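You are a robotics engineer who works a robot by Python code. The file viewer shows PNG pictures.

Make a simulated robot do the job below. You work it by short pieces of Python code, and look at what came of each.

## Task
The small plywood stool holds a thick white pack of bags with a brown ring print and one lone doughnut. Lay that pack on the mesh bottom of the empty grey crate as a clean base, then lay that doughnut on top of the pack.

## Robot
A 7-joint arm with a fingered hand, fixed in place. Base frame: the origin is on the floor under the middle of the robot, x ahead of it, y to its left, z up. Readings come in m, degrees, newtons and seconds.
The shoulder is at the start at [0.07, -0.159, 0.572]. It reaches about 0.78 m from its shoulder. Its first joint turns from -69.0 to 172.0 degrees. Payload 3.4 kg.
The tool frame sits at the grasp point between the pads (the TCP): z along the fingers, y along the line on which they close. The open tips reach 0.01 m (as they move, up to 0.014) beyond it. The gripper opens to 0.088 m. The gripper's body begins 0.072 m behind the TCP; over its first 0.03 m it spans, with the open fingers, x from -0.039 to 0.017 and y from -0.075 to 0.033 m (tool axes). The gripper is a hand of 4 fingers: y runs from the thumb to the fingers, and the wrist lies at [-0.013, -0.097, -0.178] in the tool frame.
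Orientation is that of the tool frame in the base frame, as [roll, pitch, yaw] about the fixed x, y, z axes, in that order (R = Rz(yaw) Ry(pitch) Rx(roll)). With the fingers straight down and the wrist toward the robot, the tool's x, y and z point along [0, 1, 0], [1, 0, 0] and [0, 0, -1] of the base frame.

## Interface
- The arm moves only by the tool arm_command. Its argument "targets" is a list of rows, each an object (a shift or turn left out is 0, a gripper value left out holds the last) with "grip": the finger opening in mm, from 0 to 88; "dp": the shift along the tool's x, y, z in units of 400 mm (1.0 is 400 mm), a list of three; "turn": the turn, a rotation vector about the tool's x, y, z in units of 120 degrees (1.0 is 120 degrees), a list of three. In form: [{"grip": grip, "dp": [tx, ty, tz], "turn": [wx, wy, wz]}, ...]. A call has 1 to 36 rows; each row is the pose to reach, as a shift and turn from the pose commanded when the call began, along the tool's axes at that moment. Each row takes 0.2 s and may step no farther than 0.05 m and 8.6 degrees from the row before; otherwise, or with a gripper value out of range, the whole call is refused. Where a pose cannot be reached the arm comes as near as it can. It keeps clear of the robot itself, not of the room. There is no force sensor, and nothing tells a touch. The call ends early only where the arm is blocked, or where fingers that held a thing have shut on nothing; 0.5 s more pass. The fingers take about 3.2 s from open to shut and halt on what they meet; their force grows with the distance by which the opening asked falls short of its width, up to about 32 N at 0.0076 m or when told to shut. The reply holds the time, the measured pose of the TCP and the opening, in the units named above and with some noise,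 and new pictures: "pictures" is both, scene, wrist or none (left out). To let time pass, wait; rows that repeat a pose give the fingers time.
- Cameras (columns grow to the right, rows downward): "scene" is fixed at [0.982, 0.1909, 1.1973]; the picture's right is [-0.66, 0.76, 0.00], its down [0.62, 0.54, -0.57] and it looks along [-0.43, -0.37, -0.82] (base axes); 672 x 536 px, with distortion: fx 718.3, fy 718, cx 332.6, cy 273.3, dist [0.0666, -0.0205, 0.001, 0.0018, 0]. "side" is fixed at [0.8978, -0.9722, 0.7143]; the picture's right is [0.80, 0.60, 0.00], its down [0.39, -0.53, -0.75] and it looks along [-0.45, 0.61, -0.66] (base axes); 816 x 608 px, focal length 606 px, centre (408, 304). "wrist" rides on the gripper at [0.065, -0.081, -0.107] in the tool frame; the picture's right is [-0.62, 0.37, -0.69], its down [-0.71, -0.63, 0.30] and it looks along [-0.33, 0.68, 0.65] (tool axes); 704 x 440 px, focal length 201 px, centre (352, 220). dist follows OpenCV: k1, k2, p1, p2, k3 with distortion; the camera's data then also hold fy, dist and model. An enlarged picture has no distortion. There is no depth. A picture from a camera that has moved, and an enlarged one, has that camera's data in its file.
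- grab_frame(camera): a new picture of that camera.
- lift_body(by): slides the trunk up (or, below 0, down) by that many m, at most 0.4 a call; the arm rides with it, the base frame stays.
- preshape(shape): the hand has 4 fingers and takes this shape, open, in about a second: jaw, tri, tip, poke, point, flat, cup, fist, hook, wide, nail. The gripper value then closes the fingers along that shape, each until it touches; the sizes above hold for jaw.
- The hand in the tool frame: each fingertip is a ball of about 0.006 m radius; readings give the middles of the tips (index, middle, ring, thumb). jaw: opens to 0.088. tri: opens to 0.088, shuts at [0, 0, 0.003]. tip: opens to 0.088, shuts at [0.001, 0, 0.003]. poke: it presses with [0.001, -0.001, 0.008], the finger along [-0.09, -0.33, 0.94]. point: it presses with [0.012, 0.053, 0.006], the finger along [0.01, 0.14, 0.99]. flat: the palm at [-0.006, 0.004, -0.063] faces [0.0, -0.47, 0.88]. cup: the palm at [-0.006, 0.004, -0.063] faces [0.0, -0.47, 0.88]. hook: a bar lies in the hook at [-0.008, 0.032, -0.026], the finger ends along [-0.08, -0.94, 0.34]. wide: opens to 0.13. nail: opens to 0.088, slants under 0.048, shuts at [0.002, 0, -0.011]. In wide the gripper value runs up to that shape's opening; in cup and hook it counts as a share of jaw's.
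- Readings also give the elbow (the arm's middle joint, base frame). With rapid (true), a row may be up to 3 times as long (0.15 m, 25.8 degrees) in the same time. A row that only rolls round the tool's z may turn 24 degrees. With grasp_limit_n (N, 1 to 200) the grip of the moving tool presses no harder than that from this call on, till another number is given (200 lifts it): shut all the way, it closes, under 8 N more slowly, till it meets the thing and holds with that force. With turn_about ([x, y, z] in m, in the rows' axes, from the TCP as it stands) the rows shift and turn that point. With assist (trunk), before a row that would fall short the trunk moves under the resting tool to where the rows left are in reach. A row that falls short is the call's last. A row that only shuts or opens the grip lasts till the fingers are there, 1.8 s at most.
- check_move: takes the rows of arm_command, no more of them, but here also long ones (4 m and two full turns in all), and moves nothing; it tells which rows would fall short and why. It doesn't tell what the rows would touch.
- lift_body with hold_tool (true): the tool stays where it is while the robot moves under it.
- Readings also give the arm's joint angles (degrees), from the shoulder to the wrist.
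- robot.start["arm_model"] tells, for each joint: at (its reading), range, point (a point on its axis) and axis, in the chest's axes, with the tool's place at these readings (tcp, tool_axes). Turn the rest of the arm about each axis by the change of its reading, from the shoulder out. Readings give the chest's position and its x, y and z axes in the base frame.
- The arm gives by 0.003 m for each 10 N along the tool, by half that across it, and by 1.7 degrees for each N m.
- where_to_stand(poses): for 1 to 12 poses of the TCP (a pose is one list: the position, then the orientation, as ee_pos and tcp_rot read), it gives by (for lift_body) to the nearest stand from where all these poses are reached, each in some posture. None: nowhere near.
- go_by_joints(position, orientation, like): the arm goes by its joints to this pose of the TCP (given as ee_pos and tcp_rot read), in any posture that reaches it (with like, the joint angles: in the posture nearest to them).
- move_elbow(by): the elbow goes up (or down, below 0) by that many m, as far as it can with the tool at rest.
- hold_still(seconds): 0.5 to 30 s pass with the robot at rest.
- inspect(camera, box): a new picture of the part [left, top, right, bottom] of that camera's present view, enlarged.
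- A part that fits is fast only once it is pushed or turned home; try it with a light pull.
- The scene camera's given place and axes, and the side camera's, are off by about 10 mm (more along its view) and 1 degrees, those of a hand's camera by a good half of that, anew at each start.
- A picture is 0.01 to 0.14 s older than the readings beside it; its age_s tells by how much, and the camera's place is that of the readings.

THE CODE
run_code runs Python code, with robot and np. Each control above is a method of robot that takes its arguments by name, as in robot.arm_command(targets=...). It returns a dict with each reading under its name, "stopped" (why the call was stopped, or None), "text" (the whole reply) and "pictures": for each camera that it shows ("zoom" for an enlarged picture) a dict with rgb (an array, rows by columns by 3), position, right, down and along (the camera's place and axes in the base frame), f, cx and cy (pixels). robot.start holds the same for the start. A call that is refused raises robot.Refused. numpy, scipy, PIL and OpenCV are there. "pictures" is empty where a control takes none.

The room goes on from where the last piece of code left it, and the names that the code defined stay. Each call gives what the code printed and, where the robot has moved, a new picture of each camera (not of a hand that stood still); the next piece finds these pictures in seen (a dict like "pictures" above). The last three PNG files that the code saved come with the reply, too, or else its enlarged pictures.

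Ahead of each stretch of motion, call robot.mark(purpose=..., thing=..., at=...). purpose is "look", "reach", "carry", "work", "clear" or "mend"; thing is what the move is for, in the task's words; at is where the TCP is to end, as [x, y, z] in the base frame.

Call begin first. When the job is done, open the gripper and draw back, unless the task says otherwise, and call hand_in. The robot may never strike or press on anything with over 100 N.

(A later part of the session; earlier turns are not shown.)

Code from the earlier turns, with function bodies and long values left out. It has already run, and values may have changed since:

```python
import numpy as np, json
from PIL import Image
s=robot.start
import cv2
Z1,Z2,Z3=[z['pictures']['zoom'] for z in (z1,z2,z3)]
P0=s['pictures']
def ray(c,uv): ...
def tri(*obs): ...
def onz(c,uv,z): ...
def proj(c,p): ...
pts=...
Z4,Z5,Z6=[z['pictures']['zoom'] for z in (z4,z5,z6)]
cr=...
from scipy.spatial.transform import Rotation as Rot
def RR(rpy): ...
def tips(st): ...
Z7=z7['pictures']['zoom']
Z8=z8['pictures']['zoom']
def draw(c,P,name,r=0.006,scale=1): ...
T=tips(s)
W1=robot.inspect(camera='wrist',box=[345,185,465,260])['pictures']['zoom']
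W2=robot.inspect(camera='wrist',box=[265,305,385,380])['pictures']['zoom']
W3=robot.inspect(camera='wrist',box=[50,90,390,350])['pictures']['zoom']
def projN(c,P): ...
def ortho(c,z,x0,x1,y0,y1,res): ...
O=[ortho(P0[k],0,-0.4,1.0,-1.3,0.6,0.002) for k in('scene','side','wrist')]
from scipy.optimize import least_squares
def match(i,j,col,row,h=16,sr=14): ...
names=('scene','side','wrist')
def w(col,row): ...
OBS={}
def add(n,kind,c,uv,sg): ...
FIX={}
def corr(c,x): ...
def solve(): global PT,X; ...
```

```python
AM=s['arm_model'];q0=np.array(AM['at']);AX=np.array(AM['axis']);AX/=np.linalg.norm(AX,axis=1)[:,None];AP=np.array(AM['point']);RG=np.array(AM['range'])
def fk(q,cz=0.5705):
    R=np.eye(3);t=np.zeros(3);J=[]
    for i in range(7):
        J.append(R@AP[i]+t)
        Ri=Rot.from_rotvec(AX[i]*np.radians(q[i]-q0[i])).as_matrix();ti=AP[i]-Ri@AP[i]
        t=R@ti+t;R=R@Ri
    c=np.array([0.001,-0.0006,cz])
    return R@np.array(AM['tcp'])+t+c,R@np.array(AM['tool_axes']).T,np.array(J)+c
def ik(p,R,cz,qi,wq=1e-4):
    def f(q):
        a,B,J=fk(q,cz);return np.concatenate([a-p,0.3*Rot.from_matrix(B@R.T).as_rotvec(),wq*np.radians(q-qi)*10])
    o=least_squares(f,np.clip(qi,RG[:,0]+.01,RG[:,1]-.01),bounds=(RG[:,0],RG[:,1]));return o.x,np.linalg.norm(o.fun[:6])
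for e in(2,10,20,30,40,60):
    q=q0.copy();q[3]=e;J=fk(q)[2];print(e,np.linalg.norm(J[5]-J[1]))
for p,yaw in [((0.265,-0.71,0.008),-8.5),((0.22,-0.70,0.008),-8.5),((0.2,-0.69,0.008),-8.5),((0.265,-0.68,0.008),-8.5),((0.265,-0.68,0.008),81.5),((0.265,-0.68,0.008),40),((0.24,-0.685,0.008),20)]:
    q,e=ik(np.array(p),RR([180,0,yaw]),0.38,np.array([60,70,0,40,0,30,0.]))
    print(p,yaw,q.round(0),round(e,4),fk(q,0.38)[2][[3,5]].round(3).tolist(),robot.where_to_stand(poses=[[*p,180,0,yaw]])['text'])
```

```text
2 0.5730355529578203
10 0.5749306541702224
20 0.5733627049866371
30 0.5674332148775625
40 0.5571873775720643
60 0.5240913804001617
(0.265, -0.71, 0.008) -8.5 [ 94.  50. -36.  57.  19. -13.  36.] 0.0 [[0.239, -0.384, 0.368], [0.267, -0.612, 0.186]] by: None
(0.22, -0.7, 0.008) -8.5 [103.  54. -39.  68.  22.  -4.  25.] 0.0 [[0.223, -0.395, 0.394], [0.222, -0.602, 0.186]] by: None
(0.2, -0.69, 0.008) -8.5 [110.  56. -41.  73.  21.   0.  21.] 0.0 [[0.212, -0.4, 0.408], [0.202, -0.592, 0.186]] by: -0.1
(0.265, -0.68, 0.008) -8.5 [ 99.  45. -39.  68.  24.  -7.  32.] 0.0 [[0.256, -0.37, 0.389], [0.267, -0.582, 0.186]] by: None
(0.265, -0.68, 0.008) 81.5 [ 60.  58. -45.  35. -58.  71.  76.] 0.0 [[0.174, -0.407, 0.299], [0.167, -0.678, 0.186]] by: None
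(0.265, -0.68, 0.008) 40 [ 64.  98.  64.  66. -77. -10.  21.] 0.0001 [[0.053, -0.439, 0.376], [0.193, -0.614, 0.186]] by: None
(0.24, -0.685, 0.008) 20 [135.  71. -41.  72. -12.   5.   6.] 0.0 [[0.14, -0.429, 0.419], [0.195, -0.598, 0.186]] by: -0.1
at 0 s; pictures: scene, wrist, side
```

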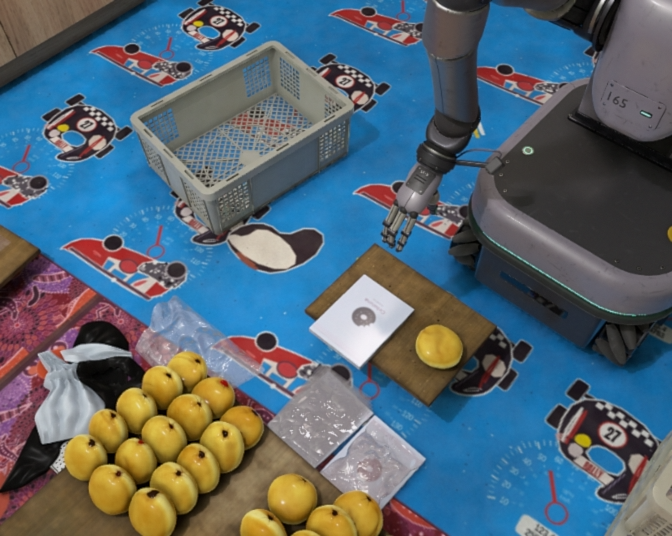

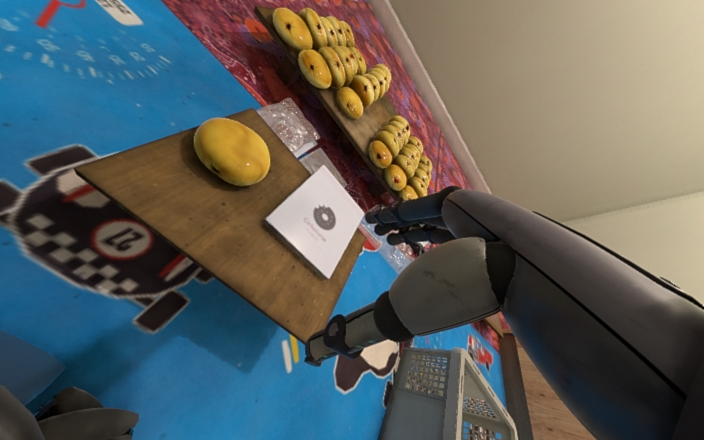

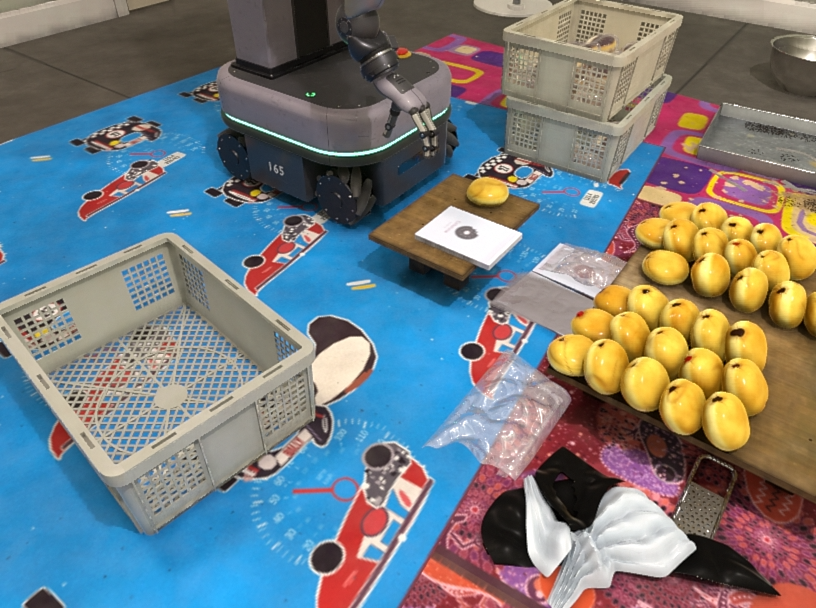

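```python
from scipy.spatial.transform import Slerp
from scipy.interpolate import CubicSpline
CMD={'p':np.array([0.340,-0.1925,0.2461]),'R':RR([180,0,90])}
def rows_from(poses,grips=None):
    out=[]
    for i,(p,R) in enumerate(poses):
        r={'dp':(CMD['R'].T@(np.array(p)-CMD['p'])/0.4).tolist(),'turn':(np.degrees(Rot.from_matrix(CMD['R'].T@R).as_rotvec())/120).tolist()}
        if grips is not None and grips[i] is not None: r['grip']=float(grips[i])
        out.append(r)
    return out
def line(p1,R1,n,p0=None,R0=None):
    p0=CMD['p'] if p0 is None else np.array(p0);R0=CMD['R'] if R0 is None else R0
    sl=Slerp([0,1],Rot.from_matrix([R0,R1]));u=0.5-0.5*np.cos(np.pi*np.arange(1,n+1)/n)
    return [(p0+(np.array(p1)-p0)*t,sl(min(t,1)).as_matrix()) for t in u]
def show(r):
    for k in('stopped','clock','ee_pos','tcp_rot','grip_width','fingertips','joint angles','elbow','chest position'): print(k,r.get(k))
    print('tips',tips(r).tolist())
def go(poses,grips=None,**kw):
    global last
    r=robot.arm_command(targets=rows_from(poses,grips),**kw)
    CMD['p'],CMD['R']=np.array(poses[-1][0]),poses[-1][1];last=r;print(r['text']);print('tips',tips(r).round(4).tolist());return r
robot.mark(purpose='reach',thing='thick white pack of bags',at=[0.474,-0.195,0.112])
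r1=robot.preshape(shape='wide');print(r1['text'])
H1=robot.inspect(camera='side',box=[345,80,481,181])['pictures']['zoom']
H2=robot.inspect(camera='scene',box=[350,175,462,265])['pictures']['zoom']
H3=robot.grab_frame(camera='wrist')['pictures']['wrist']
for c,k,n in((H1,'side','a.png'),(H2,'scene','b.png'),(H3,'wrist','c.png')): draw(corr(c,X[k]),tips(r1),n)
print(robot.check_move(targets=rows_from(line([0.474,-0.195,0.255],RR([180,0,0]),17)))['text'])
```

```text
clock: 0.9
ee_pos: [0.34, -0.1928, 0.2466]
tcp_rot: [-179.9, 0.0, 90.0]
grip_width: 0.1292
shape: wide
fingertips: [[0.005, 0.0711, -0.0127], [-0.0091, 0.0696, -0.0109], [-0.0231, 0.0688, -0.0118], [-0.0006, -0.0695, -0.0118]]
joint angles: [125.4, 5.4, -10.6, 143.8, -13.1, 56.1, 2.3]
elbow: [0.3116, -0.1913, 0.7093]
trunk travel left (down, up): [-0.194, 0.646]
chest position: [0.001, -0.0006, 0.5705]
chest axes: [[1.0, 0.0, -0.0004], [0.0, 1.0, 0.001], [0.0004, -0.001, 1.0]]
every row is in reach
fingertips at the last pose, as now bent (base frame): [[0.479, -0.266, 0.267], [0.465, -0.265, 0.266], [0.451, -0.264, 0.267], [0.474, -0.125, 0.267]]
at 1 s; pictures: scene, wrist, side, a.png, b.png, c.png
```

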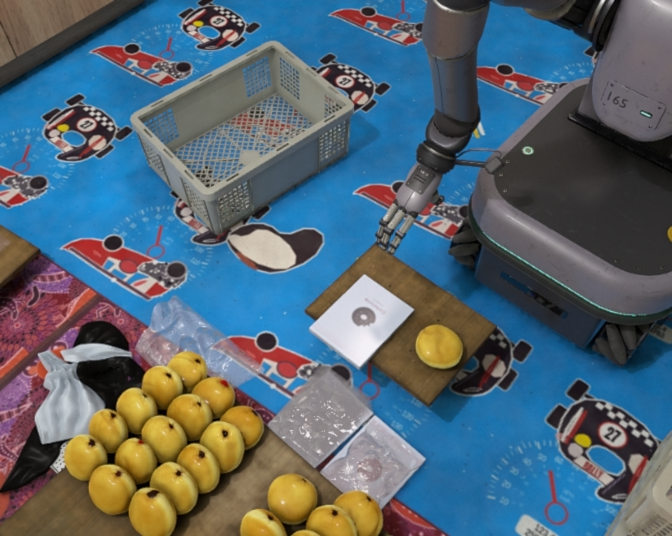

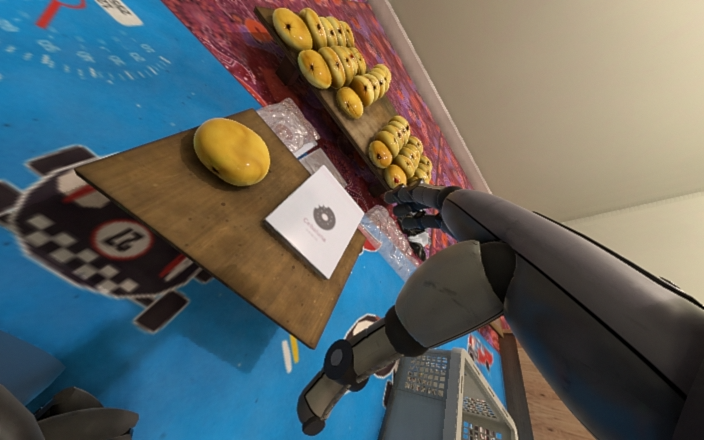

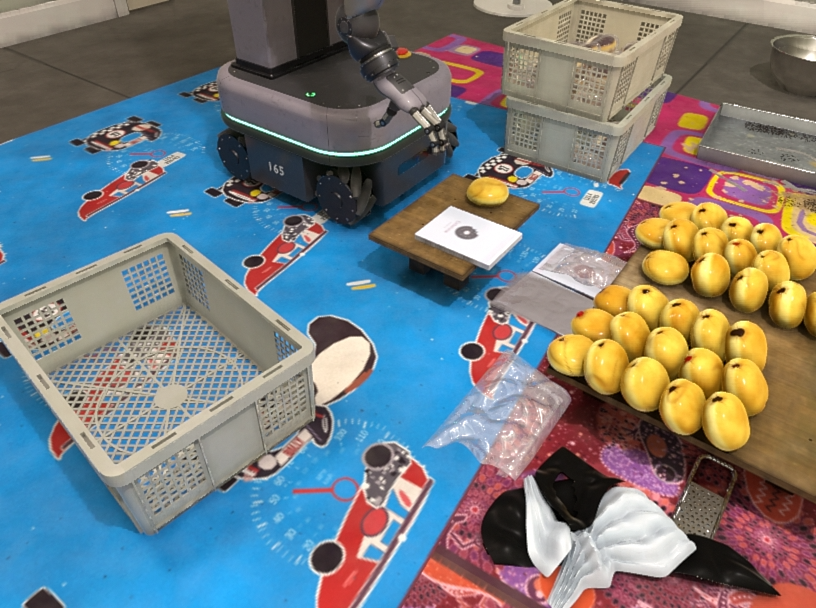

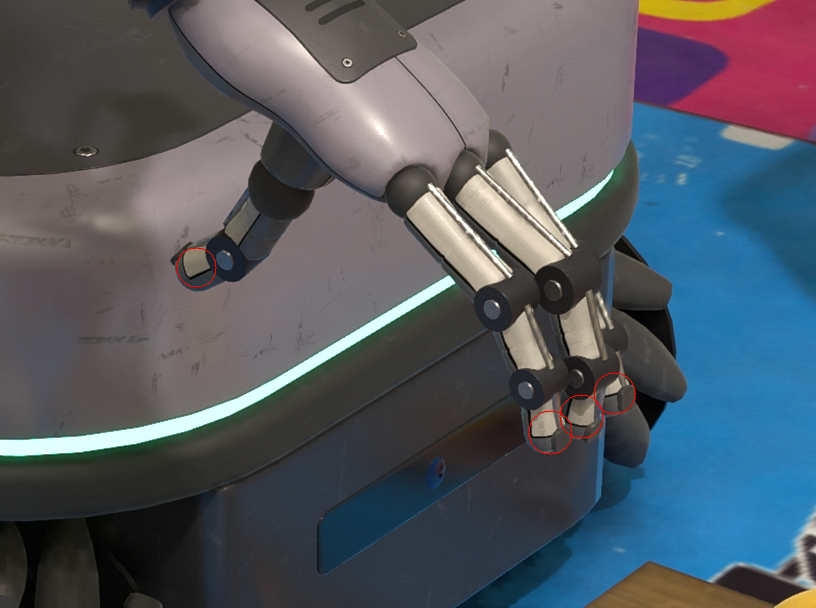

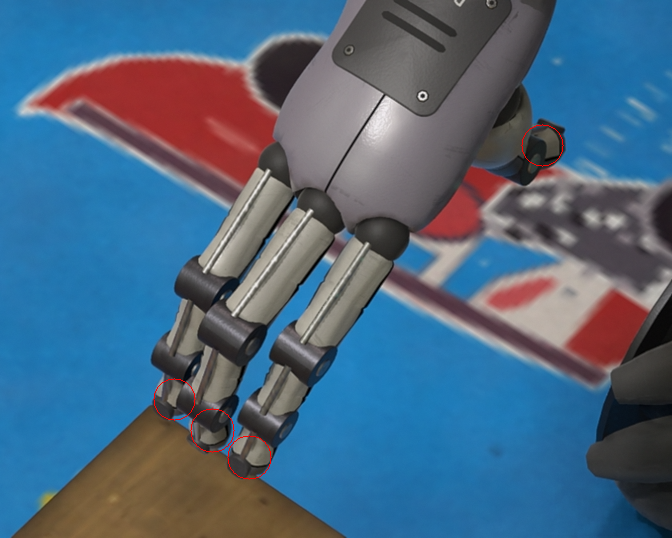

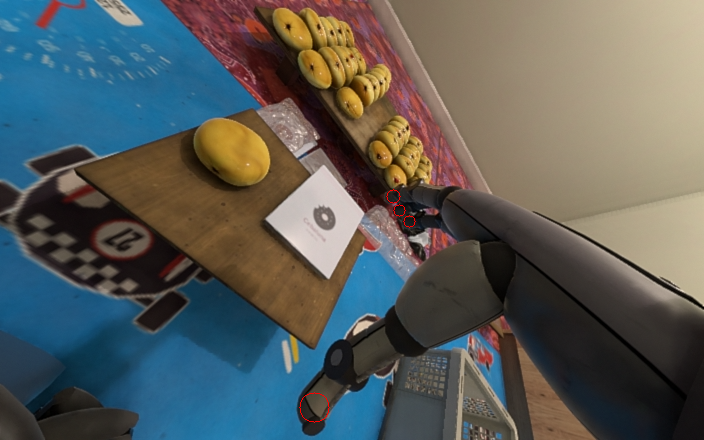

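```python
def ony(c,uv,y):
    o,d=ray(c,uv);return o+d*(y-o[1])/d[1]
def totool(p,st): return RR(st['tcp_rot']).T@(p-np.array(st['ee_pos']))
cs=corr(H1,X['side']);cj=corr(Z8,X['side'])
print('wide thumb: tip',totool(ony(cs,(197,269),-0.1934),r1),'IP',totool(ony(cs,(225,260),-0.1934-0.007),r1),'MCP',totool(ony(cs,(280,189),-0.1934),r1))
print('jaw thumb: tip',totool(ony(cj,(252,329),-0.1923),s),'IP',totool(ony(cj,(258,284),-0.1923-0.007),s),'MCP',totool(ony(cj,(299,191),-0.1923),s))
print('wide ring: tip',totool(ony(cs,(548,433),-0.2159),r1),'DIP',totool(ony(cs,(526,390),-0.2159-0.007),r1),'PIP',totool(ony(cs,(492,309),-0.2159-.007),r1),'MCP',totool(ony(cs,(411,192),-0.2159),r1))
print('jaw ring: tip',totool(ony(cj,(490,454),-0.2155),s),'DIP',totool(ony(cj,(480,414),-0.2159-0.007),s),'PIP',totool(ony(cj,(463,334),-0.2159-.007),s))
cw=corr(H3,X['wrist'])
print('IP tri',totool(tri((cs,(231,257)),(cw,(346,366)))[0],r1),'MCP tri',totool(tri((cs,(280,189)),(cw,(410,330)))[0],r1))
H4=robot.inspect(camera='wrist',box=[270,300,470,440])['pictures']['zoom']
```

```text
wide thumb: tip [-0.0006 -0.0691 -0.0113] IP [-0.0076 -0.0533 -0.0209] MCP [-0.0006 -0.0389 -0.0433]
jaw thumb: tip [ 0.0003 -0.0499  0.0017] IP [-0.0067 -0.0422 -0.0168] MCP [ 0.0003 -0.0328 -0.0443]
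wide ring: tip [-0.0231  0.0682 -0.0112] DIP [-0.0301  0.0652 -0.0255] PIP [-0.0301  0.0534 -0.045 ] MCP [-0.0231  0.0217 -0.0662]
jaw ring: tip [-0.0229  0.0497  0.0006] DIP [-0.0303  0.0509 -0.0146] PIP [-0.0303  0.0446 -0.0358]
IP tri [-0.0025 -0.0543 -0.0196] MCP tri [-0.004  -0.0364 -0.0452]
at 1 s; pictures: 038_zoom.png
```

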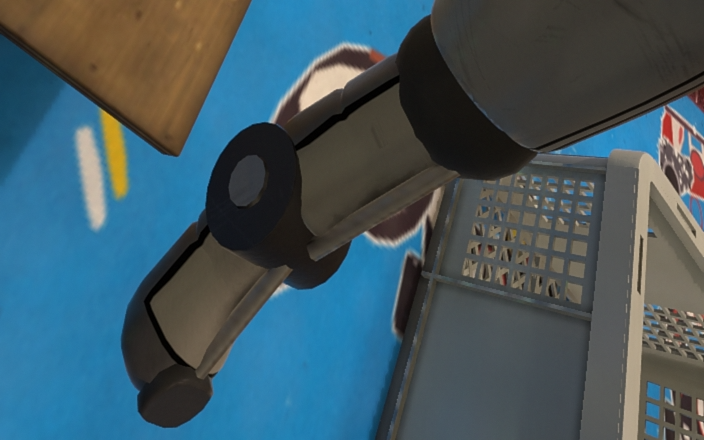

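```python
for g in (113,40):
    print(g,robot.check_move(targets=[{'grip':g}])['text'])
def Rp(alpha,head):
    # fingers point along heading 'head' (deg), alpha below horizontal, thumb on top
    a=np.radians(alpha);h=np.array([np.cos(np.radians(head)),np.sin(np.radians(head)),0]);up=np.array([0,0,1.])
    z=h*np.cos(a)-up*np.sin(a);y=-h*np.sin(a)-up*np.cos(a);return np.stack([np.cross(y,z),y,z],1)
print(Rp(90,180))
def rpy(R): return Rot.from_matrix(R).as_euler('xyz',degrees=True)
for al in(25,30,35,40,45):
  for head in(180,165,195):
    q,e=ik(np.array([0.528,-0.19,0.107]),Rp(al,head),0.3775,np.array([95,5,-10,30,-10,90,0.]))
    print(al,head,q.round(0),round(e,4))
for al in(15,25,35):
  for head in(-8.5,-30):
    q,e=ik(np.array([0.27,-0.69,0.03]),Rp(al,head),0.3775,np.array([95,80,-10,30,-10,60,100.]))
    print(al,head,q.round(0),round(e,4),fk(q,0.3775)[2][[3,5]].round(3).tolist())
```

```text
113 every row is in reach
fingertips at the last pose, as now bent (base frame): [[0.411, -0.188, 0.259], [0.41, -0.202, 0.258], [0.409, -0.216, 0.259], [0.27, -0.193, 0.259]]
40 every row is in reach
fingertips at the last pose, as now bent (base frame): [[0.411, -0.188, 0.259], [0.41, -0.202, 0.258], [0.409, -0.216, 0.259], [0.27, -0.193, 0.259]]
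[[ 0.  1. -0.]
 [ 1. -0.  0.]
 [ 0. -0. -1.]]
25 180 [  81.    1.  -17.    2. -164.  105. -172.] 0.0623
25 165 [  82.    7.  -11.    4. -164.  104. -172.] 0.0102
25 195 [  85.    1.   -5.   12.   -2. -100.  -16.] 0.0101
30 180 [ 91.   4.  -1.  21.  -1. -93.  -4.] 0.0001
30 165 [ 94.   8.   1.  28.   2. -89.   7.] 0.0001
30 195 [ 93.   1.  -2.  25.  -4. -90. -16.] 0.0001
35 180 [102.   5.  -1.  41.  -2. -79.  -4.] 0.0
35 165 [103.   7.  -0.  44.   1. -77.   8.] 0.0
35 195 [102.   2.  -1.  42.  -4. -78. -16.] 0.0
40 180 [108.   5.  -1.  52.  -2. -69.  -4.] 0.0
40 165 [109.   7.  -1.  54.   1. -68.   8.] 0.0
40 195 [  89.  -23.  -72.   52. -110.   85.  139.] 0.0
45 180 [113.   5.  -1.  61.  -2. -60.  -4.] 0.0
45 165 [114.   6.  -2.  63.   0. -59.   8.] 0.0
45 195 [  99.  -23.  -55.   61. -120.   73.  137.] 0.0
15 -8.5 [106. 101.  24.  50.  -2. -39.  88.] 0.0 [[0.036, -0.435, 0.341], [0.127, -0.656, 0.17]]
15 -30 [ 80. 105.  49.  71. -14. -12. 117.] 0.0 [[0.018, -0.435, 0.369], [0.149, -0.606, 0.17]]
25 -8.5 [ 94.  99.  37.  51. -21. -40. 106.] 0.0 [[0.047, -0.438, 0.354], [0.153, -0.66, 0.193]]
25 -30 [ 72. 103.  60.  68. -44. -23. 148.] 0.0 [[0.031, -0.437, 0.376], [0.172, -0.619, 0.193]]
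35 -8.5 [ 96.  96.  40.  49. -40. -47. 121.] 0.0 [[0.061, -0.439, 0.355], [0.183, -0.664, 0.211]]
35 -30 [ 84. 100.  56.  62. -60. -39. 159.] 0.0 [[0.043, -0.438, 0.365], [0.198, -0.634, 0.211]]
at 1 s; pictures: scene, wrist, side
```

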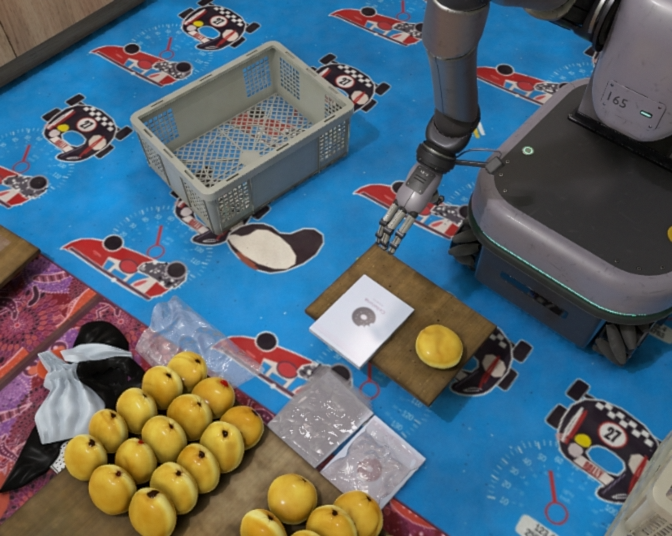

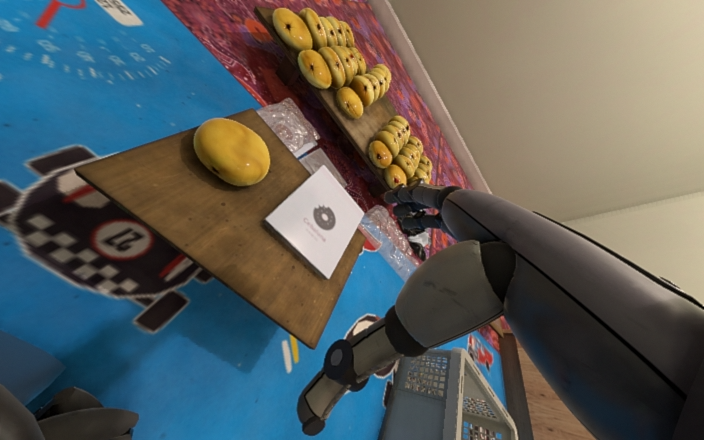

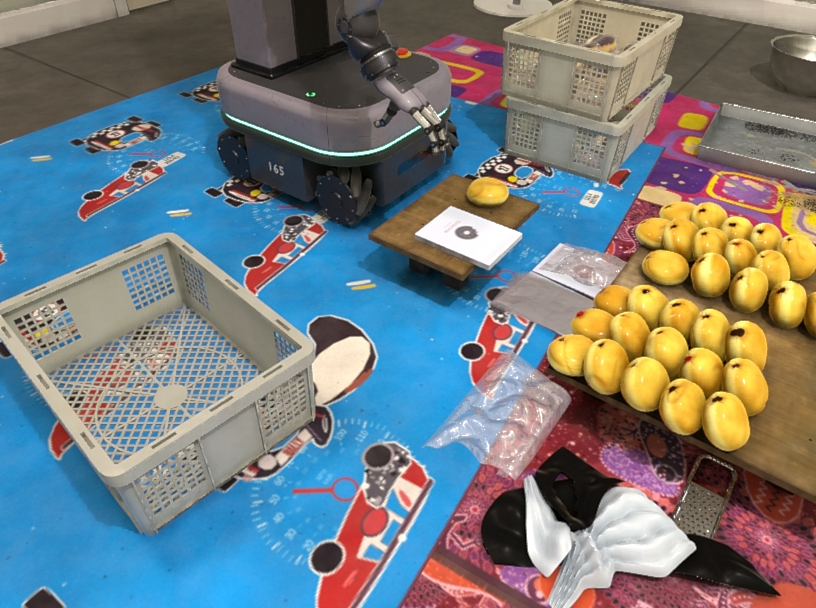

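```python
# nearest doughnuts on the far table, for clearance
sc=corr(P0['scene'],X['scene']);sd=corr(P0['side'],X['side'])
print('near row',tri((sc,(212,394)),(sd,(593,324))),tri((sc,(186,370)),(sd,(571,354))),tri((sc,(241,426)),(sd,(614,301))))
n=13
path=line([0.545,-0.191,0.158],Rp(56,180),n)
gr=list(np.linspace(130,44,n+1)[1:])
c=robot.check_move(targets=rows_from(path,gr));print(c['text'])
if 'every row is in reach' in c['text']:
    robot.mark(purpose='reach',thing='thick white pack of bags',at=[0.523,-0.191,0.106])
    r2=go(path,gr,pictures='wrist')
    r3=robot.lift_body(by=-0.19,hold_tool=True);print(r3['text'])
```

```text
near row (array([ 0.7399, -0.2883,  0.116 ]), [0.0014, 0.0014]) (array([ 0.7372, -0.3564,  0.1087]), [0.0008, 0.0008]) (array([ 0.7452, -0.215 ,  0.1115]), [0.0027, 0.0027])
every row is in reach
fingertips at the last pose, as now bent (base frame): [[0.611, -0.186, 0.129], [0.609, -0.2, 0.128], [0.609, -0.214, 0.13], [0.494, -0.191, 0.208]]
clock: 4.8
ee_pos: [0.545, -0.1911, 0.1592]
tcp_rot: [-146.0, -0.1, 90.2]
grip_width: 0.0429
shape: wide
fingertips: [[0.0051, 0.0281, 0.0028], [-0.0091, 0.0274, 0.0033], [-0.0235, 0.0292, 0.0], [0.0, -0.0274, 0.0015]]
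joint angles: [93.4, 9.8, 8.9, 52.3, -14.3, -38.9, 1.4]
elbow: [0.3506, -0.2008, 0.5619]
joints allow a turn about the tool's z of: [60.0, -30.0]
trunk travel left (down, up): [-0.194, 0.646]
chest position: [0.0013, -0.0006, 0.5705]
chest axes: [[1.0, 0.0, -0.001], [0.0, 1.0, 0.001], [0.001, -0.001, 1.0]]
tips [[0.5667, -0.1859, 0.1412], [0.5659, -0.2001, 0.1411], [0.5693, -0.2145, 0.1428], [0.5214, -0.1912, 0.1733]]
clock: 8.2
ee_pos: [0.5457, -0.1913, 0.1599]
tcp_rot: [-146.1, -0.1, 90.2]
grip_width: 0.0431
shape: wide
fingertips: [[0.0054, 0.028, 0.0028], [-0.0091, 0.0274, 0.0033], [-0.0235, 0.0292, 0.0], [0.0, -0.0274, 0.0015]]
joint angles: [124.4, 11.4, 6.7, 72.0, -15.1, -50.2, 3.4]
elbow: [0.314, -0.2076, 0.5146]
trunk travel left (down, up): [-0.004, 0.836]
chest position: [0.0009, 0.0008, 0.3823]
chest axes: [[1.0, 0.0, -0.0009], [0.0, 1.0, 0.001], [0.0009, -0.001, 1.0]]
at 8 s; pictures: scene, wrist, side
```

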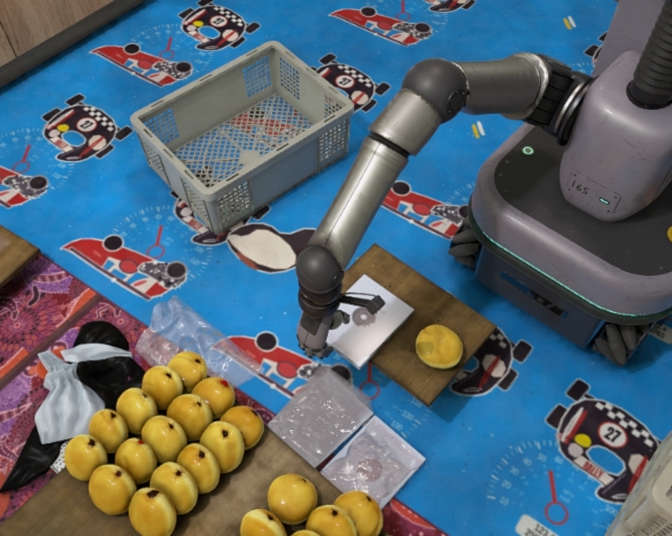

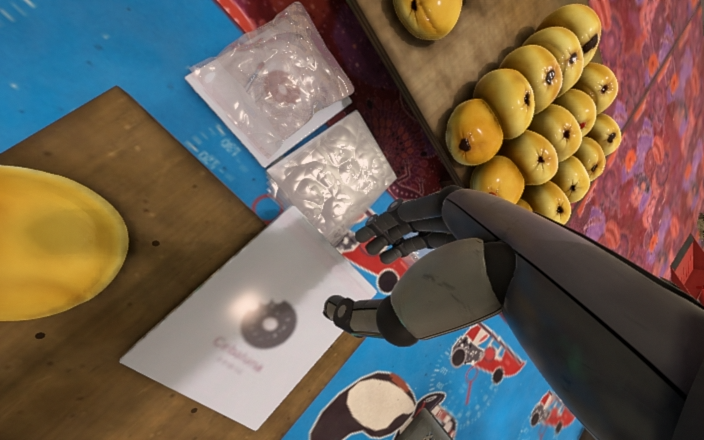

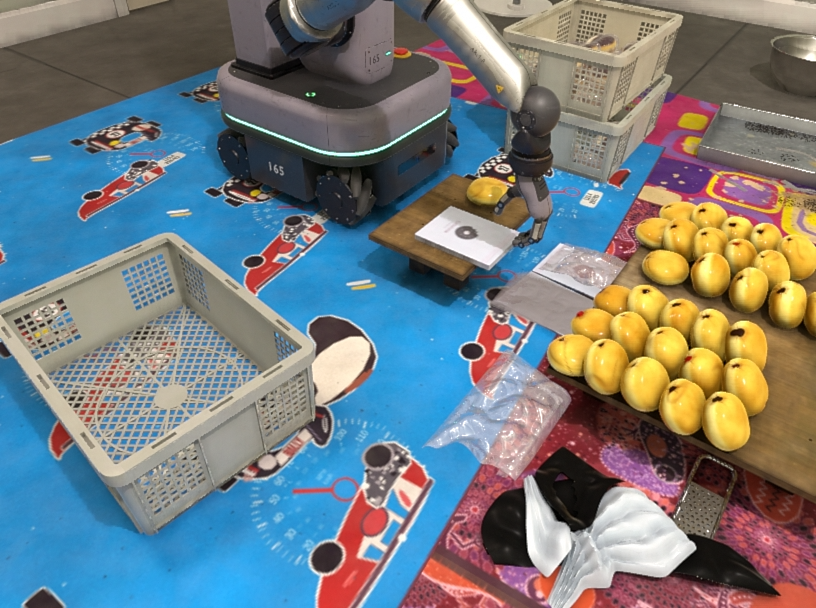

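```python
A1=robot.inspect(camera='side',box=[440,180,576,281])['pictures']['zoom']
A2=robot.inspect(camera='wrist',box=[90,180,490,440])['pictures']['zoom']
A3=robot.inspect(camera='scene',box=[280,260,430,380])['pictures']['zoom']
PP=[PT[n] for n in PT if n.startswith(('pack','stool','screw'))]
def draw2(c,k,name,T,PP):
    c=corr(c,X[k]);im=np.ascontiguousarray(c['rgb']).copy()
    for P,r,col in((T,0.006,(255,0,0)),(PP,0.001,(0,255,0))):
        for p in P:
            uv=proj(c,p);d=(np.array(p)-c['position'])@c['along']
            if d>0.01: cv2.circle(im,(int(round(uv[0])),int(round(uv[1]))),max(2,int(r*c['f']/d)),col,1)
    Image.fromarray(im).save(name)
for c,k,n in((A1,'side','a.png'),(A2,'wrist','b.png'),(A3,'scene','c.png')): draw2(c,k,n,tips(r3),PP)
```

```text
at 8 s; pictures: a.png, b.png, c.png
```

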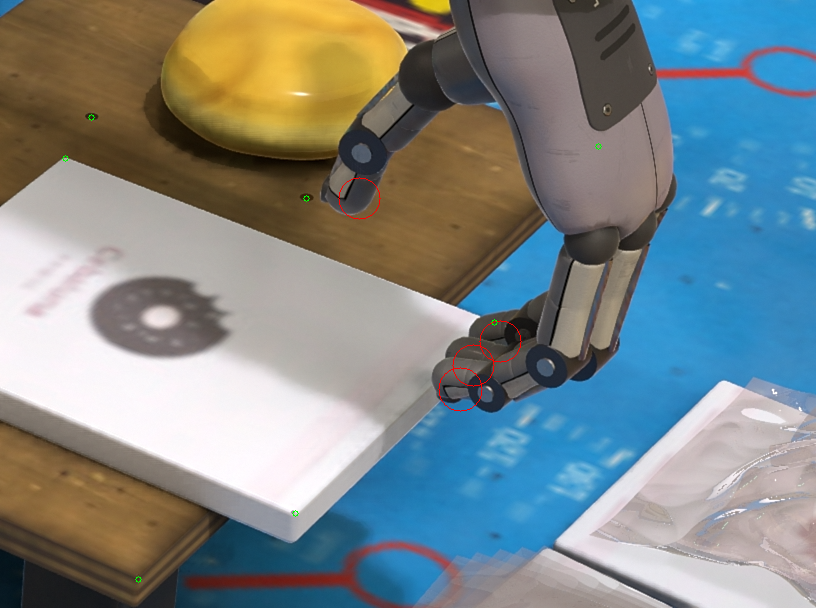

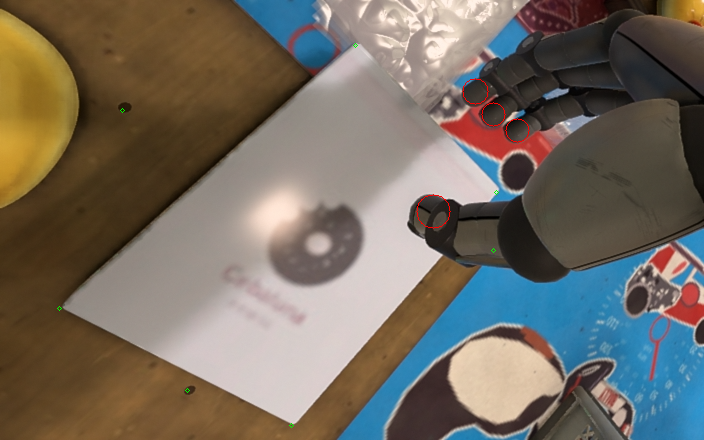

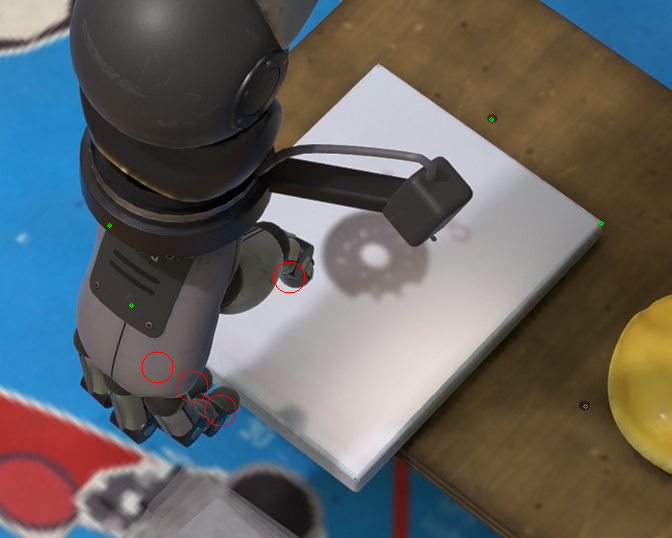

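```python
T3=tips(r3)
for i,(a,b,c) in enumerate([((491,335),(475,92),(223,403)),((466,358),(492,115),None),((452,382),(516,131),None),((353,195),(428,213),(294,272))]):
    n=f'tip3_{i}';FIX[n]=T3[i];add(n,'side',A1,a,4);add(n,'wrist',A2,b,2)
    if c: add(n,'scene',A3,c,4)
for n,uv in {'packB(-x,+y)':(64,307),'packA(-x,-y)':(294,423),'packC(+x,+y)':(358,45),'screw3':(124.5,107),'screw1':(190,390)}.items(): add(n,'wrist',A2,uv,1.5)
solve()
cs=corr(A1,X['side'])
print('ring tip',totool(ony(cs,(452,382),T3[2,1]),r3),'DIP',totool(ony(cs,(486,394),T3[2,1]-.007),r3),'PIP',totool(ony(cs,(546,367),T3[2,1]-.007),r3),'MCP',totool(ony(cs,(592,248),T3[2,1]),r3))
print('index DIP',totool(ony(cs,(522,335),T3[0,1]-.007),r3),'mid PIP',totool(ony(cs,(579,359),T3[1,1]-.007),r3))
print('thumb tip',totool(ony(cs,(353,195),T3[3,1]),r3),'IP',totool(ony(cs,(361,153),T3[3,1]-.007),r3),'MCP',totool(ony(cs,(431,77),T3[3,1]),r3))
```

```text
res tip0_2 wrist [-7.9995  1.3598]
  res tip3_3 wrist [ 4.845  -1.1478]
scene [ 0.0001  0.0014 -0.0117] [-0.5376 -0.4126  0.0968]
side [-0.0048  0.0021 -0.0068] [0.065  1.0002 0.0078]
wrist [-0.0053 -0.0022  0.0136] [ 0.2255 -0.1759  0.1778]
rms 0.44608266668439894
packA(-x,-y) [ 0.396  -0.2525  0.1121]
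packB(-x,+y) [ 0.3964 -0.1375  0.1119]
packC(+x,+y) [ 0.5463 -0.1383  0.1121]
packD(+x,-y) [ 0.546  -0.2532  0.1119]
stool(-x,-y) [ 0.3201 -0.2886  0.0998]
stool(-x,+y) [ 0.3216 -0.0107  0.0998]
stool(+x,+y) [ 0.5196 -0.0119  0.1   ]
stool(+x,-y) [ 0.5192 -0.29    0.0996]
screw1 [ 0.3796 -0.2051  0.1005]
screw2 [ 0.3802 -0.0953  0.1003]
screw3 [ 0.46   -0.0952  0.1002]
crmx1 [ 0.0654 -0.744   0.1457]
crmx2 [ 0.0756 -0.67    0.1455]
crmx3 [ 0.0882 -0.5954  0.1457]
crpy1 [ 0.1585 -0.5449  0.1458]
crpy2 [ 0.2811 -0.5631  0.1457]
crpy3 [ 0.4063 -0.5823  0.1456]
crpx1 [ 0.4558 -0.6514  0.1457]
crpx2 [ 0.4444 -0.7258  0.1456]
crpx3 [ 0.4328 -0.7996  0.1456]
crmy1 [ 0.3644 -0.851   0.1458]
crmy2 [ 0.2404 -0.8326  0.1457]
crmy3 [ 0.1155 -0.8133  0.1455]
crdisk [ 0.2611 -0.6977  0.0041]
floor 0.0017763618821020229
ring tip [-0.0235  0.0285  0.0002] DIP [-0.0305  0.0363 -0.0118] PIP [-0.0306  0.0406 -0.0332] MCP [-0.0235  0.0244 -0.0646]
index DIP [-0.0016  0.032  -0.0105] mid PIP [-0.0162  0.0456 -0.0314]
thumb tip [ 0.     -0.0275  0.0021] IP [-0.007  -0.0344 -0.0155] MCP [ 0.     -0.0368 -0.0444]
at 8 s; pictures: none, as the robot has not moved
```

```python
from scipy.interpolate import PchipInterpolator
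CMD['p']=np.array([0.5455,-0.1912,0.1590])
ft=np.array([0,0.0274,0.0033])
f0=CMD['p']+CMD['R']@ft
way=np.array([[f0[0],f0[2],56],[0.564,0.118,46],[0.560,0.096,39],[0.552,0.0855,36.5],[0.538,0.083,35]])
d=np.r_[0,np.cumsum(np.linalg.norm(np.diff(way[:,:2],axis=0),axis=1))];sp=CubicSpline(d/d[-1],way)
n=12;path=[]
for t in 0.5-0.5*np.cos(np.pi*np.arange(1,n+1)/n):
    x,z,al=sp(t);R=Rp(al,180);p=np.array([x,-0.1912,z])-R@ft;path.append((p,R))
    print(np.round([x,z,al],4),p,'thumb',p+R@np.array([0,-0.0274,0.0015]),'gap to corner',round(np.hypot(max(x-0.546,0),max(0.1-z,z-0.112,0))-0.006,4))
c=robot.check_move(targets=rows_from(path));print(c['text'])
if 'every row is in reach' in c['text']:
    r4=go(path)
    A1=robot.inspect(camera='side',box=[430,190,566,291])['pictures']['zoom']
    A2=robot.inspect(camera='wrist',box=[220,170,520,360])['pictures']['zoom']
    PP=[PT[n] for n in PT if n.startswith(('pack','stool','screw'))]
    for c,k,n in((A1,'side','a.png'),(A2,'wrist','b.png')): draw2(c,k,n,tips(r4),PP)
```

```text
[ 0.5661  0.1398 55.4104] [ 0.5454 -0.1912  0.158 ] thumb [ 0.522  -0.1912  0.1724] gap to corner 0.0282
[ 0.5653  0.1363 53.7101] [ 0.5452 -0.1912  0.1551] thumb [ 0.5222 -0.1912  0.1701] gap to corner 0.025
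[ 0.5646  0.1305 51.102 ] [ 0.5453 -0.1912  0.1503] thumb [ 0.5231 -0.1912  0.1663] gap to corner 0.0203
[ 0.5642  0.1229 47.9104] [ 0.5461 -0.1912  0.1437] thumb [ 0.5247 -0.1912  0.161 ] gap to corner 0.0152
[ 0.5638  0.114  44.5436] [ 0.5469 -0.1912  0.1359] thumb [ 0.5266 -0.1912  0.1543] gap to corner 0.0119
[ 0.5627  0.1046 41.4244] [ 0.547  -0.1912  0.1273] thumb [ 0.5278 -0.1912  0.1469] gap to corner 0.0107
[ 0.5598  0.0956 38.9001] [ 0.5452 -0.1912  0.119 ] thumb [ 0.5268 -0.1912  0.1394] gap to corner 0.0085
[ 0.5549  0.0882 37.1309] [ 0.541  -0.1912  0.112 ] thumb [ 0.5233 -0.1912  0.1329] gap to corner 0.0088
[ 0.549   0.0837 36.0209] [ 0.5356 -0.1912  0.1078] thumb [ 0.5182 -0.1912  0.1291] gap to corner 0.0106
[ 0.5434  0.0824 35.3941] [ 0.5302 -0.1912  0.1066] thumb [ 0.5131 -0.1912  0.1281] gap to corner 0.0116
[ 0.5394  0.0827 35.0894] [ 0.5264 -0.1912  0.107 ] thumb [ 0.5094 -0.1912  0.1285] gap to corner 0.0113
[ 0.538  0.083 35.   ] [ 0.525  -0.1912  0.1073] thumb [ 0.508  -0.1912  0.1289] gap to corner 0.011
every row is in reach
fingertips at the last pose, as now bent (base frame): [[0.538, -0.185, 0.083], [0.538, -0.199, 0.083], [0.541, -0.213, 0.084], [0.507, -0.19, 0.129]]
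clock: 11.0
ee_pos: [0.5248, -0.1906, 0.1064]
tcp_rot: [-124.8, 0.0, 90.2]
grip_width: 0.0431
shape: wide
fingertips: [[0.0054, 0.028, 0.0028], [-0.0091, 0.0274, 0.0033], [-0.0235, 0.0292, 0.0], [0.0, -0.0274, 0.0015]]
joint angles: [101.1, 8.2, 8.8, 41.2, -12.0, -78.6, -0.4]
elbow: [0.348, -0.1929, 0.4107]
joints allow a turn about the tool's z of: [50.0, -30.0]
trunk travel left (down, up): [-0.004, 0.836]
chest position: [0.0009, 0.0008, 0.3823]
chest axes: [[1.0, 0.0, -0.0011], [0.0, 1.0, 0.001], [0.0011, -0.001, 1.0]]
tips [[0.5385, -0.1852, 0.0818], [0.5378, -0.1997, 0.082], [0.5415, -0.214, 0.0824], [0.5079, -0.1907, 0.128]]
at 11 s; pictures: scene, wrist, side, a.png, b.png
```

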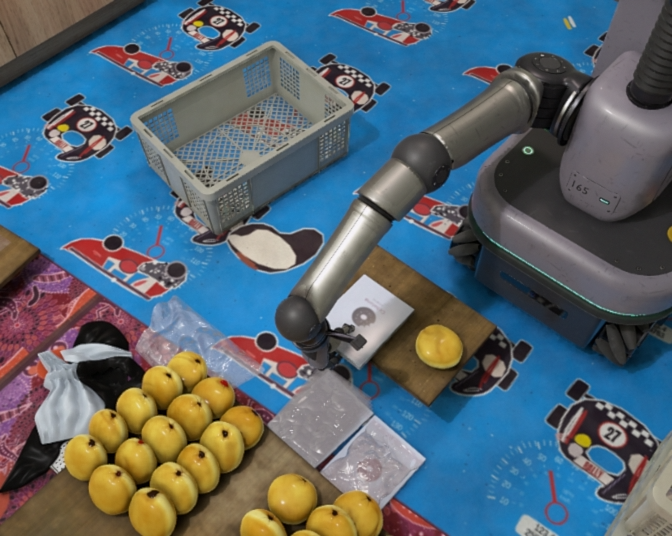

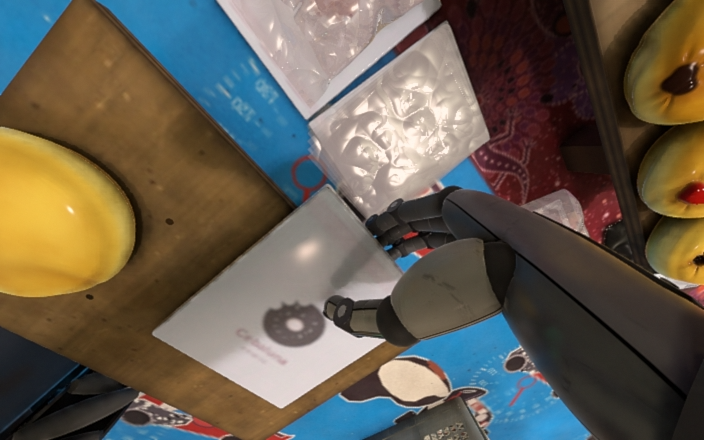

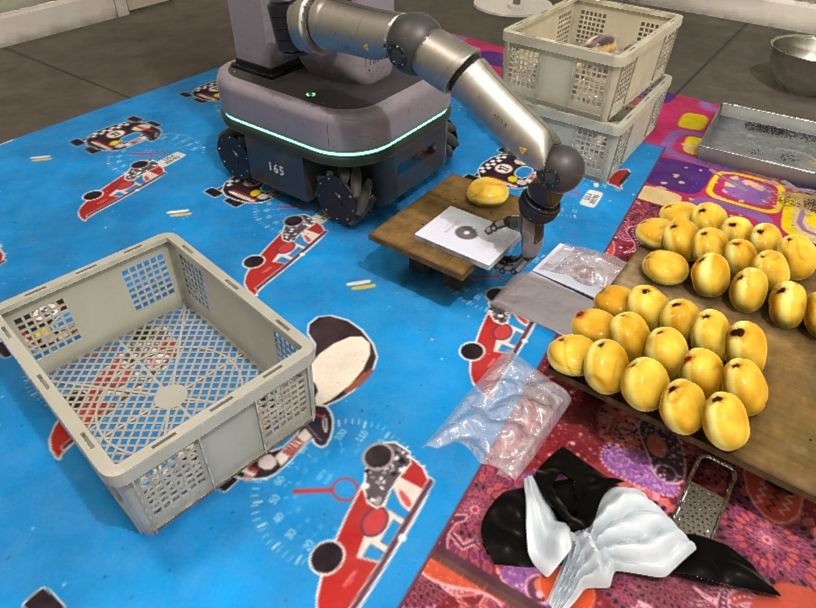

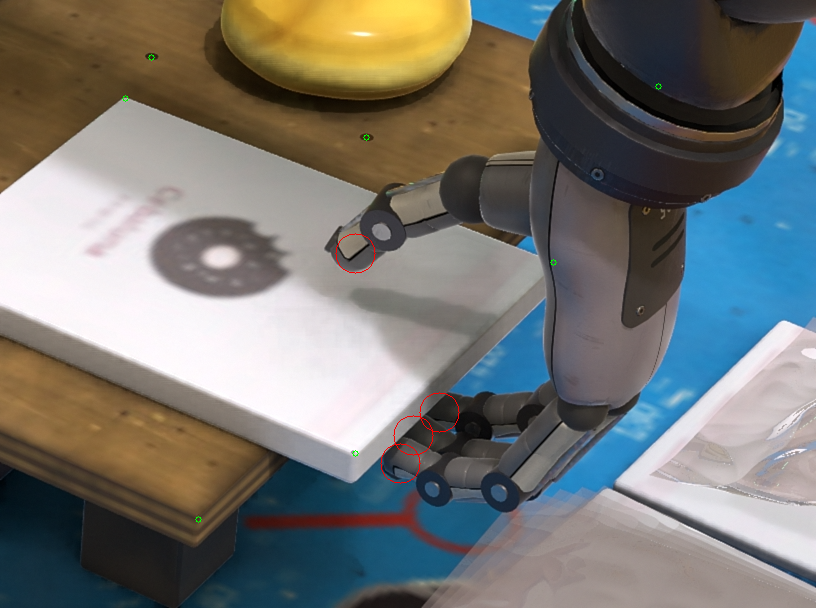

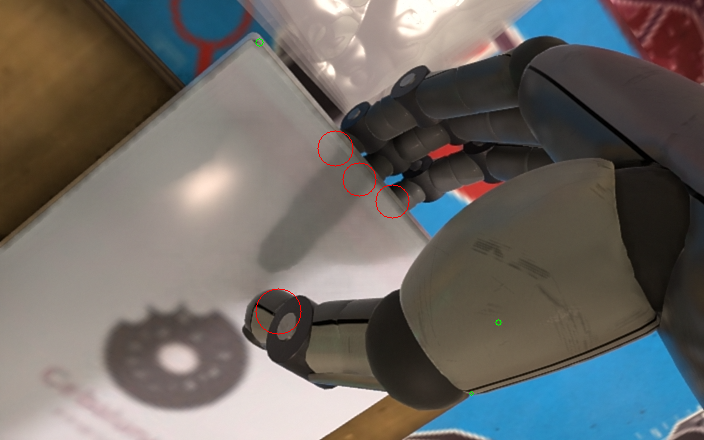

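```python
R35=Rp(35,180)
seq=[(0.5247,0.1078,36),(0.5243,0.1085,30),(0.524,0.1095,24),(0.5237,0.111,19),(0.5235,0.113,14),(0.5235,0.116,8),(0.5232,0.119,0),(0.523,0.121,0),(0.523,0.122,0)]
r5=go([(np.array([x,-0.1915,z]),R35) for x,z,g in seq],[g for *_,g in seq])
def look(r,box=[430,180,566,281]):
    global A1,A2
    A1=robot.inspect(camera='side',box=box)['pictures']['zoom']
    A2=robot.grab_frame(camera='wrist')['pictures']['wrist']
    for c,k,n in((A1,'side','a.png'),): draw2(c,k,n,tips(r),PP)
look(r5,[400,170,570,297])
```

```text
clock: 13.3
ee_pos: [0.5222, -0.1903, 0.1224]
tcp_rot: [-124.6, 0.0, 90.1]
grip_width: 0.0123
shape: wide
fingertips: [[0.0063, 0.0102, 0.0013], [-0.0101, 0.0117, 0.0025], [-0.0232, 0.0127, 0.0001], [0.0005, -0.0089, 0.0008]]
joint angles: [104.4, 8.6, 8.5, 44.8, -12.1, -78.6, -0.2]
elbow: [0.346, -0.1962, 0.424]
joints allow a turn about the tool's z of: [60.0, -30.0]
trunk travel left (down, up): [-0.004, 0.836]
chest position: [0.0009, 0.0008, 0.3823]
chest axes: [[1.0, 0.0, -0.0011], [0.0, 1.0, 0.001], [0.0011, -0.001, 1.0]]
tips [[0.5269, -0.184, 0.1133], [0.5268, -0.2004, 0.1113], [0.5294, -0.2135, 0.1119], [0.5165, -0.1898, 0.1293]]
at 13 s; pictures: scene, wrist, side, a.png
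```

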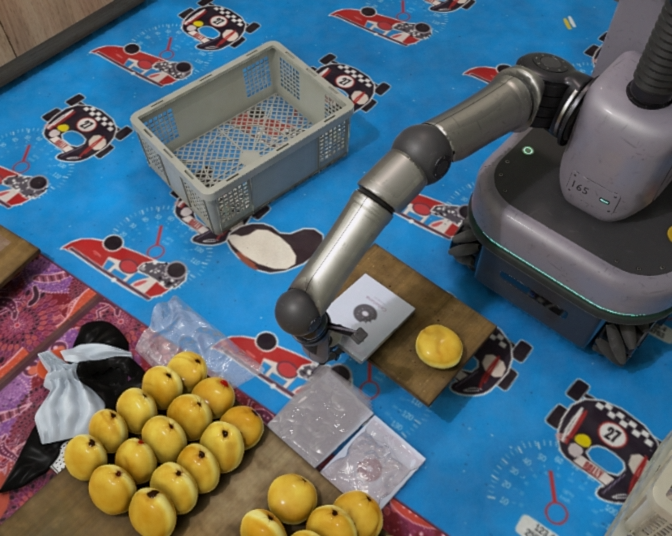

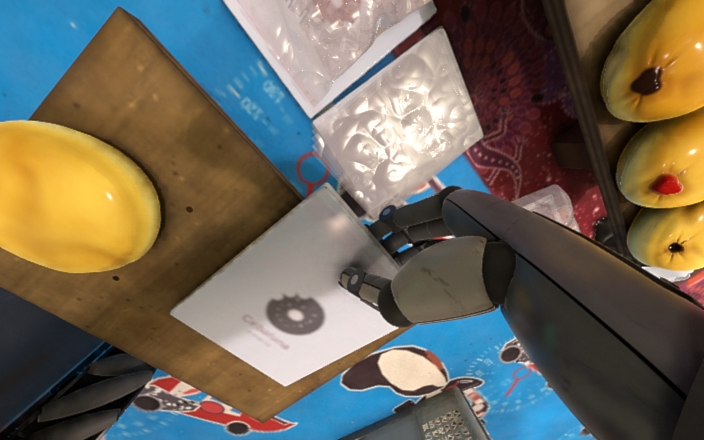

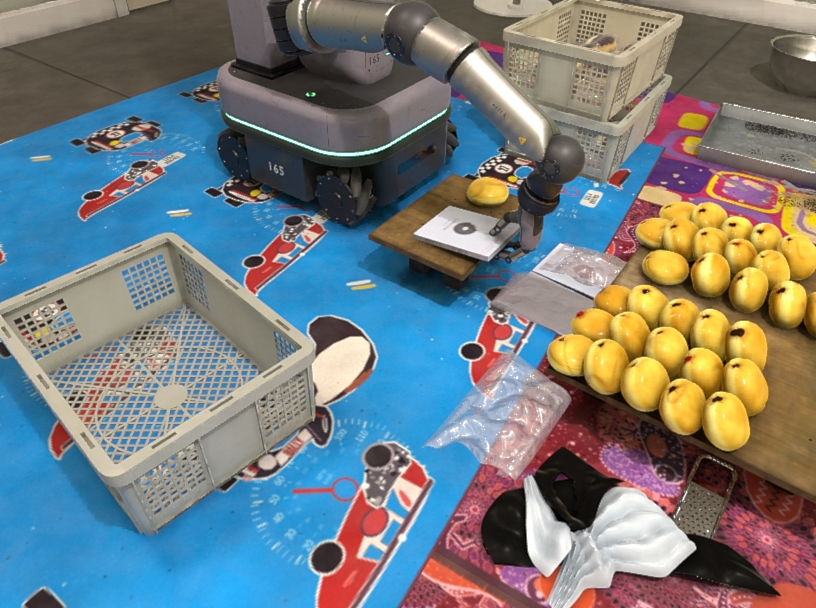

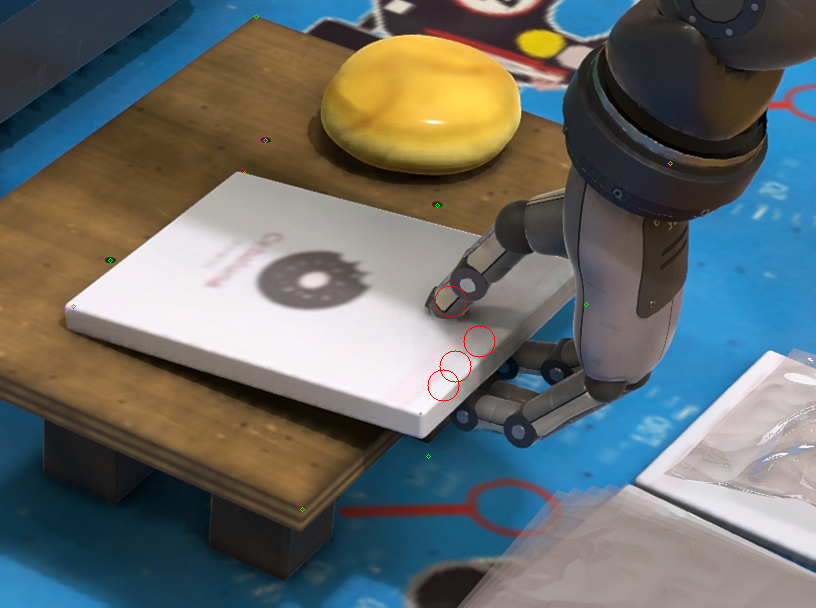

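```python
robot.mark(purpose='carry',thing='thick white pack of bags',at=[0.24,-0.70,0.03])
path=line([0.495,-0.195,0.24],R35,9)
r6=go(path)
look(r6,[380,90,620,270])
A3=robot.inspect(camera='scene',box=[270,220,450,364])['pictures']['zoom']
Image.fromarray(A3['rgb']).save('b.png')
```

```text
clock: 15.6
ee_pos: [0.4933, -0.1935, 0.2403]
tcp_rot: [-125.0, 0.1, 90.1]
grip_width: 0.0081
shape: wide
fingertips: [[0.0041, 0.0097, 0.003], [-0.009, 0.0091, 0.0023], [-0.022, 0.0092, -0.0018], [0.0008, -0.0082, 0.0017]]
joint angles: [126.7, 10.3, 6.5, 63.4, -12.4, -82.0, 1.2]
elbow: [0.3086, -0.2032, 0.5267]
joints allow a turn about the tool's z of: [80.0, -60.0]
trunk travel left (down, up): [-0.004, 0.836]
chest position: [0.0009, 0.0008, 0.3823]
chest axes: [[1.0, 0.0, -0.0011], [0.0, 1.0, 0.0011], [0.0011, -0.0011, 1.0]]
tips [[0.4964, -0.1894, 0.2306], [0.4967, -0.2025, 0.2315], [0.5001, -0.2155, 0.2338], [0.4872, -0.1927, 0.246]]
at 16 s; pictures: scene, wrist, side, a.png, b.png
```

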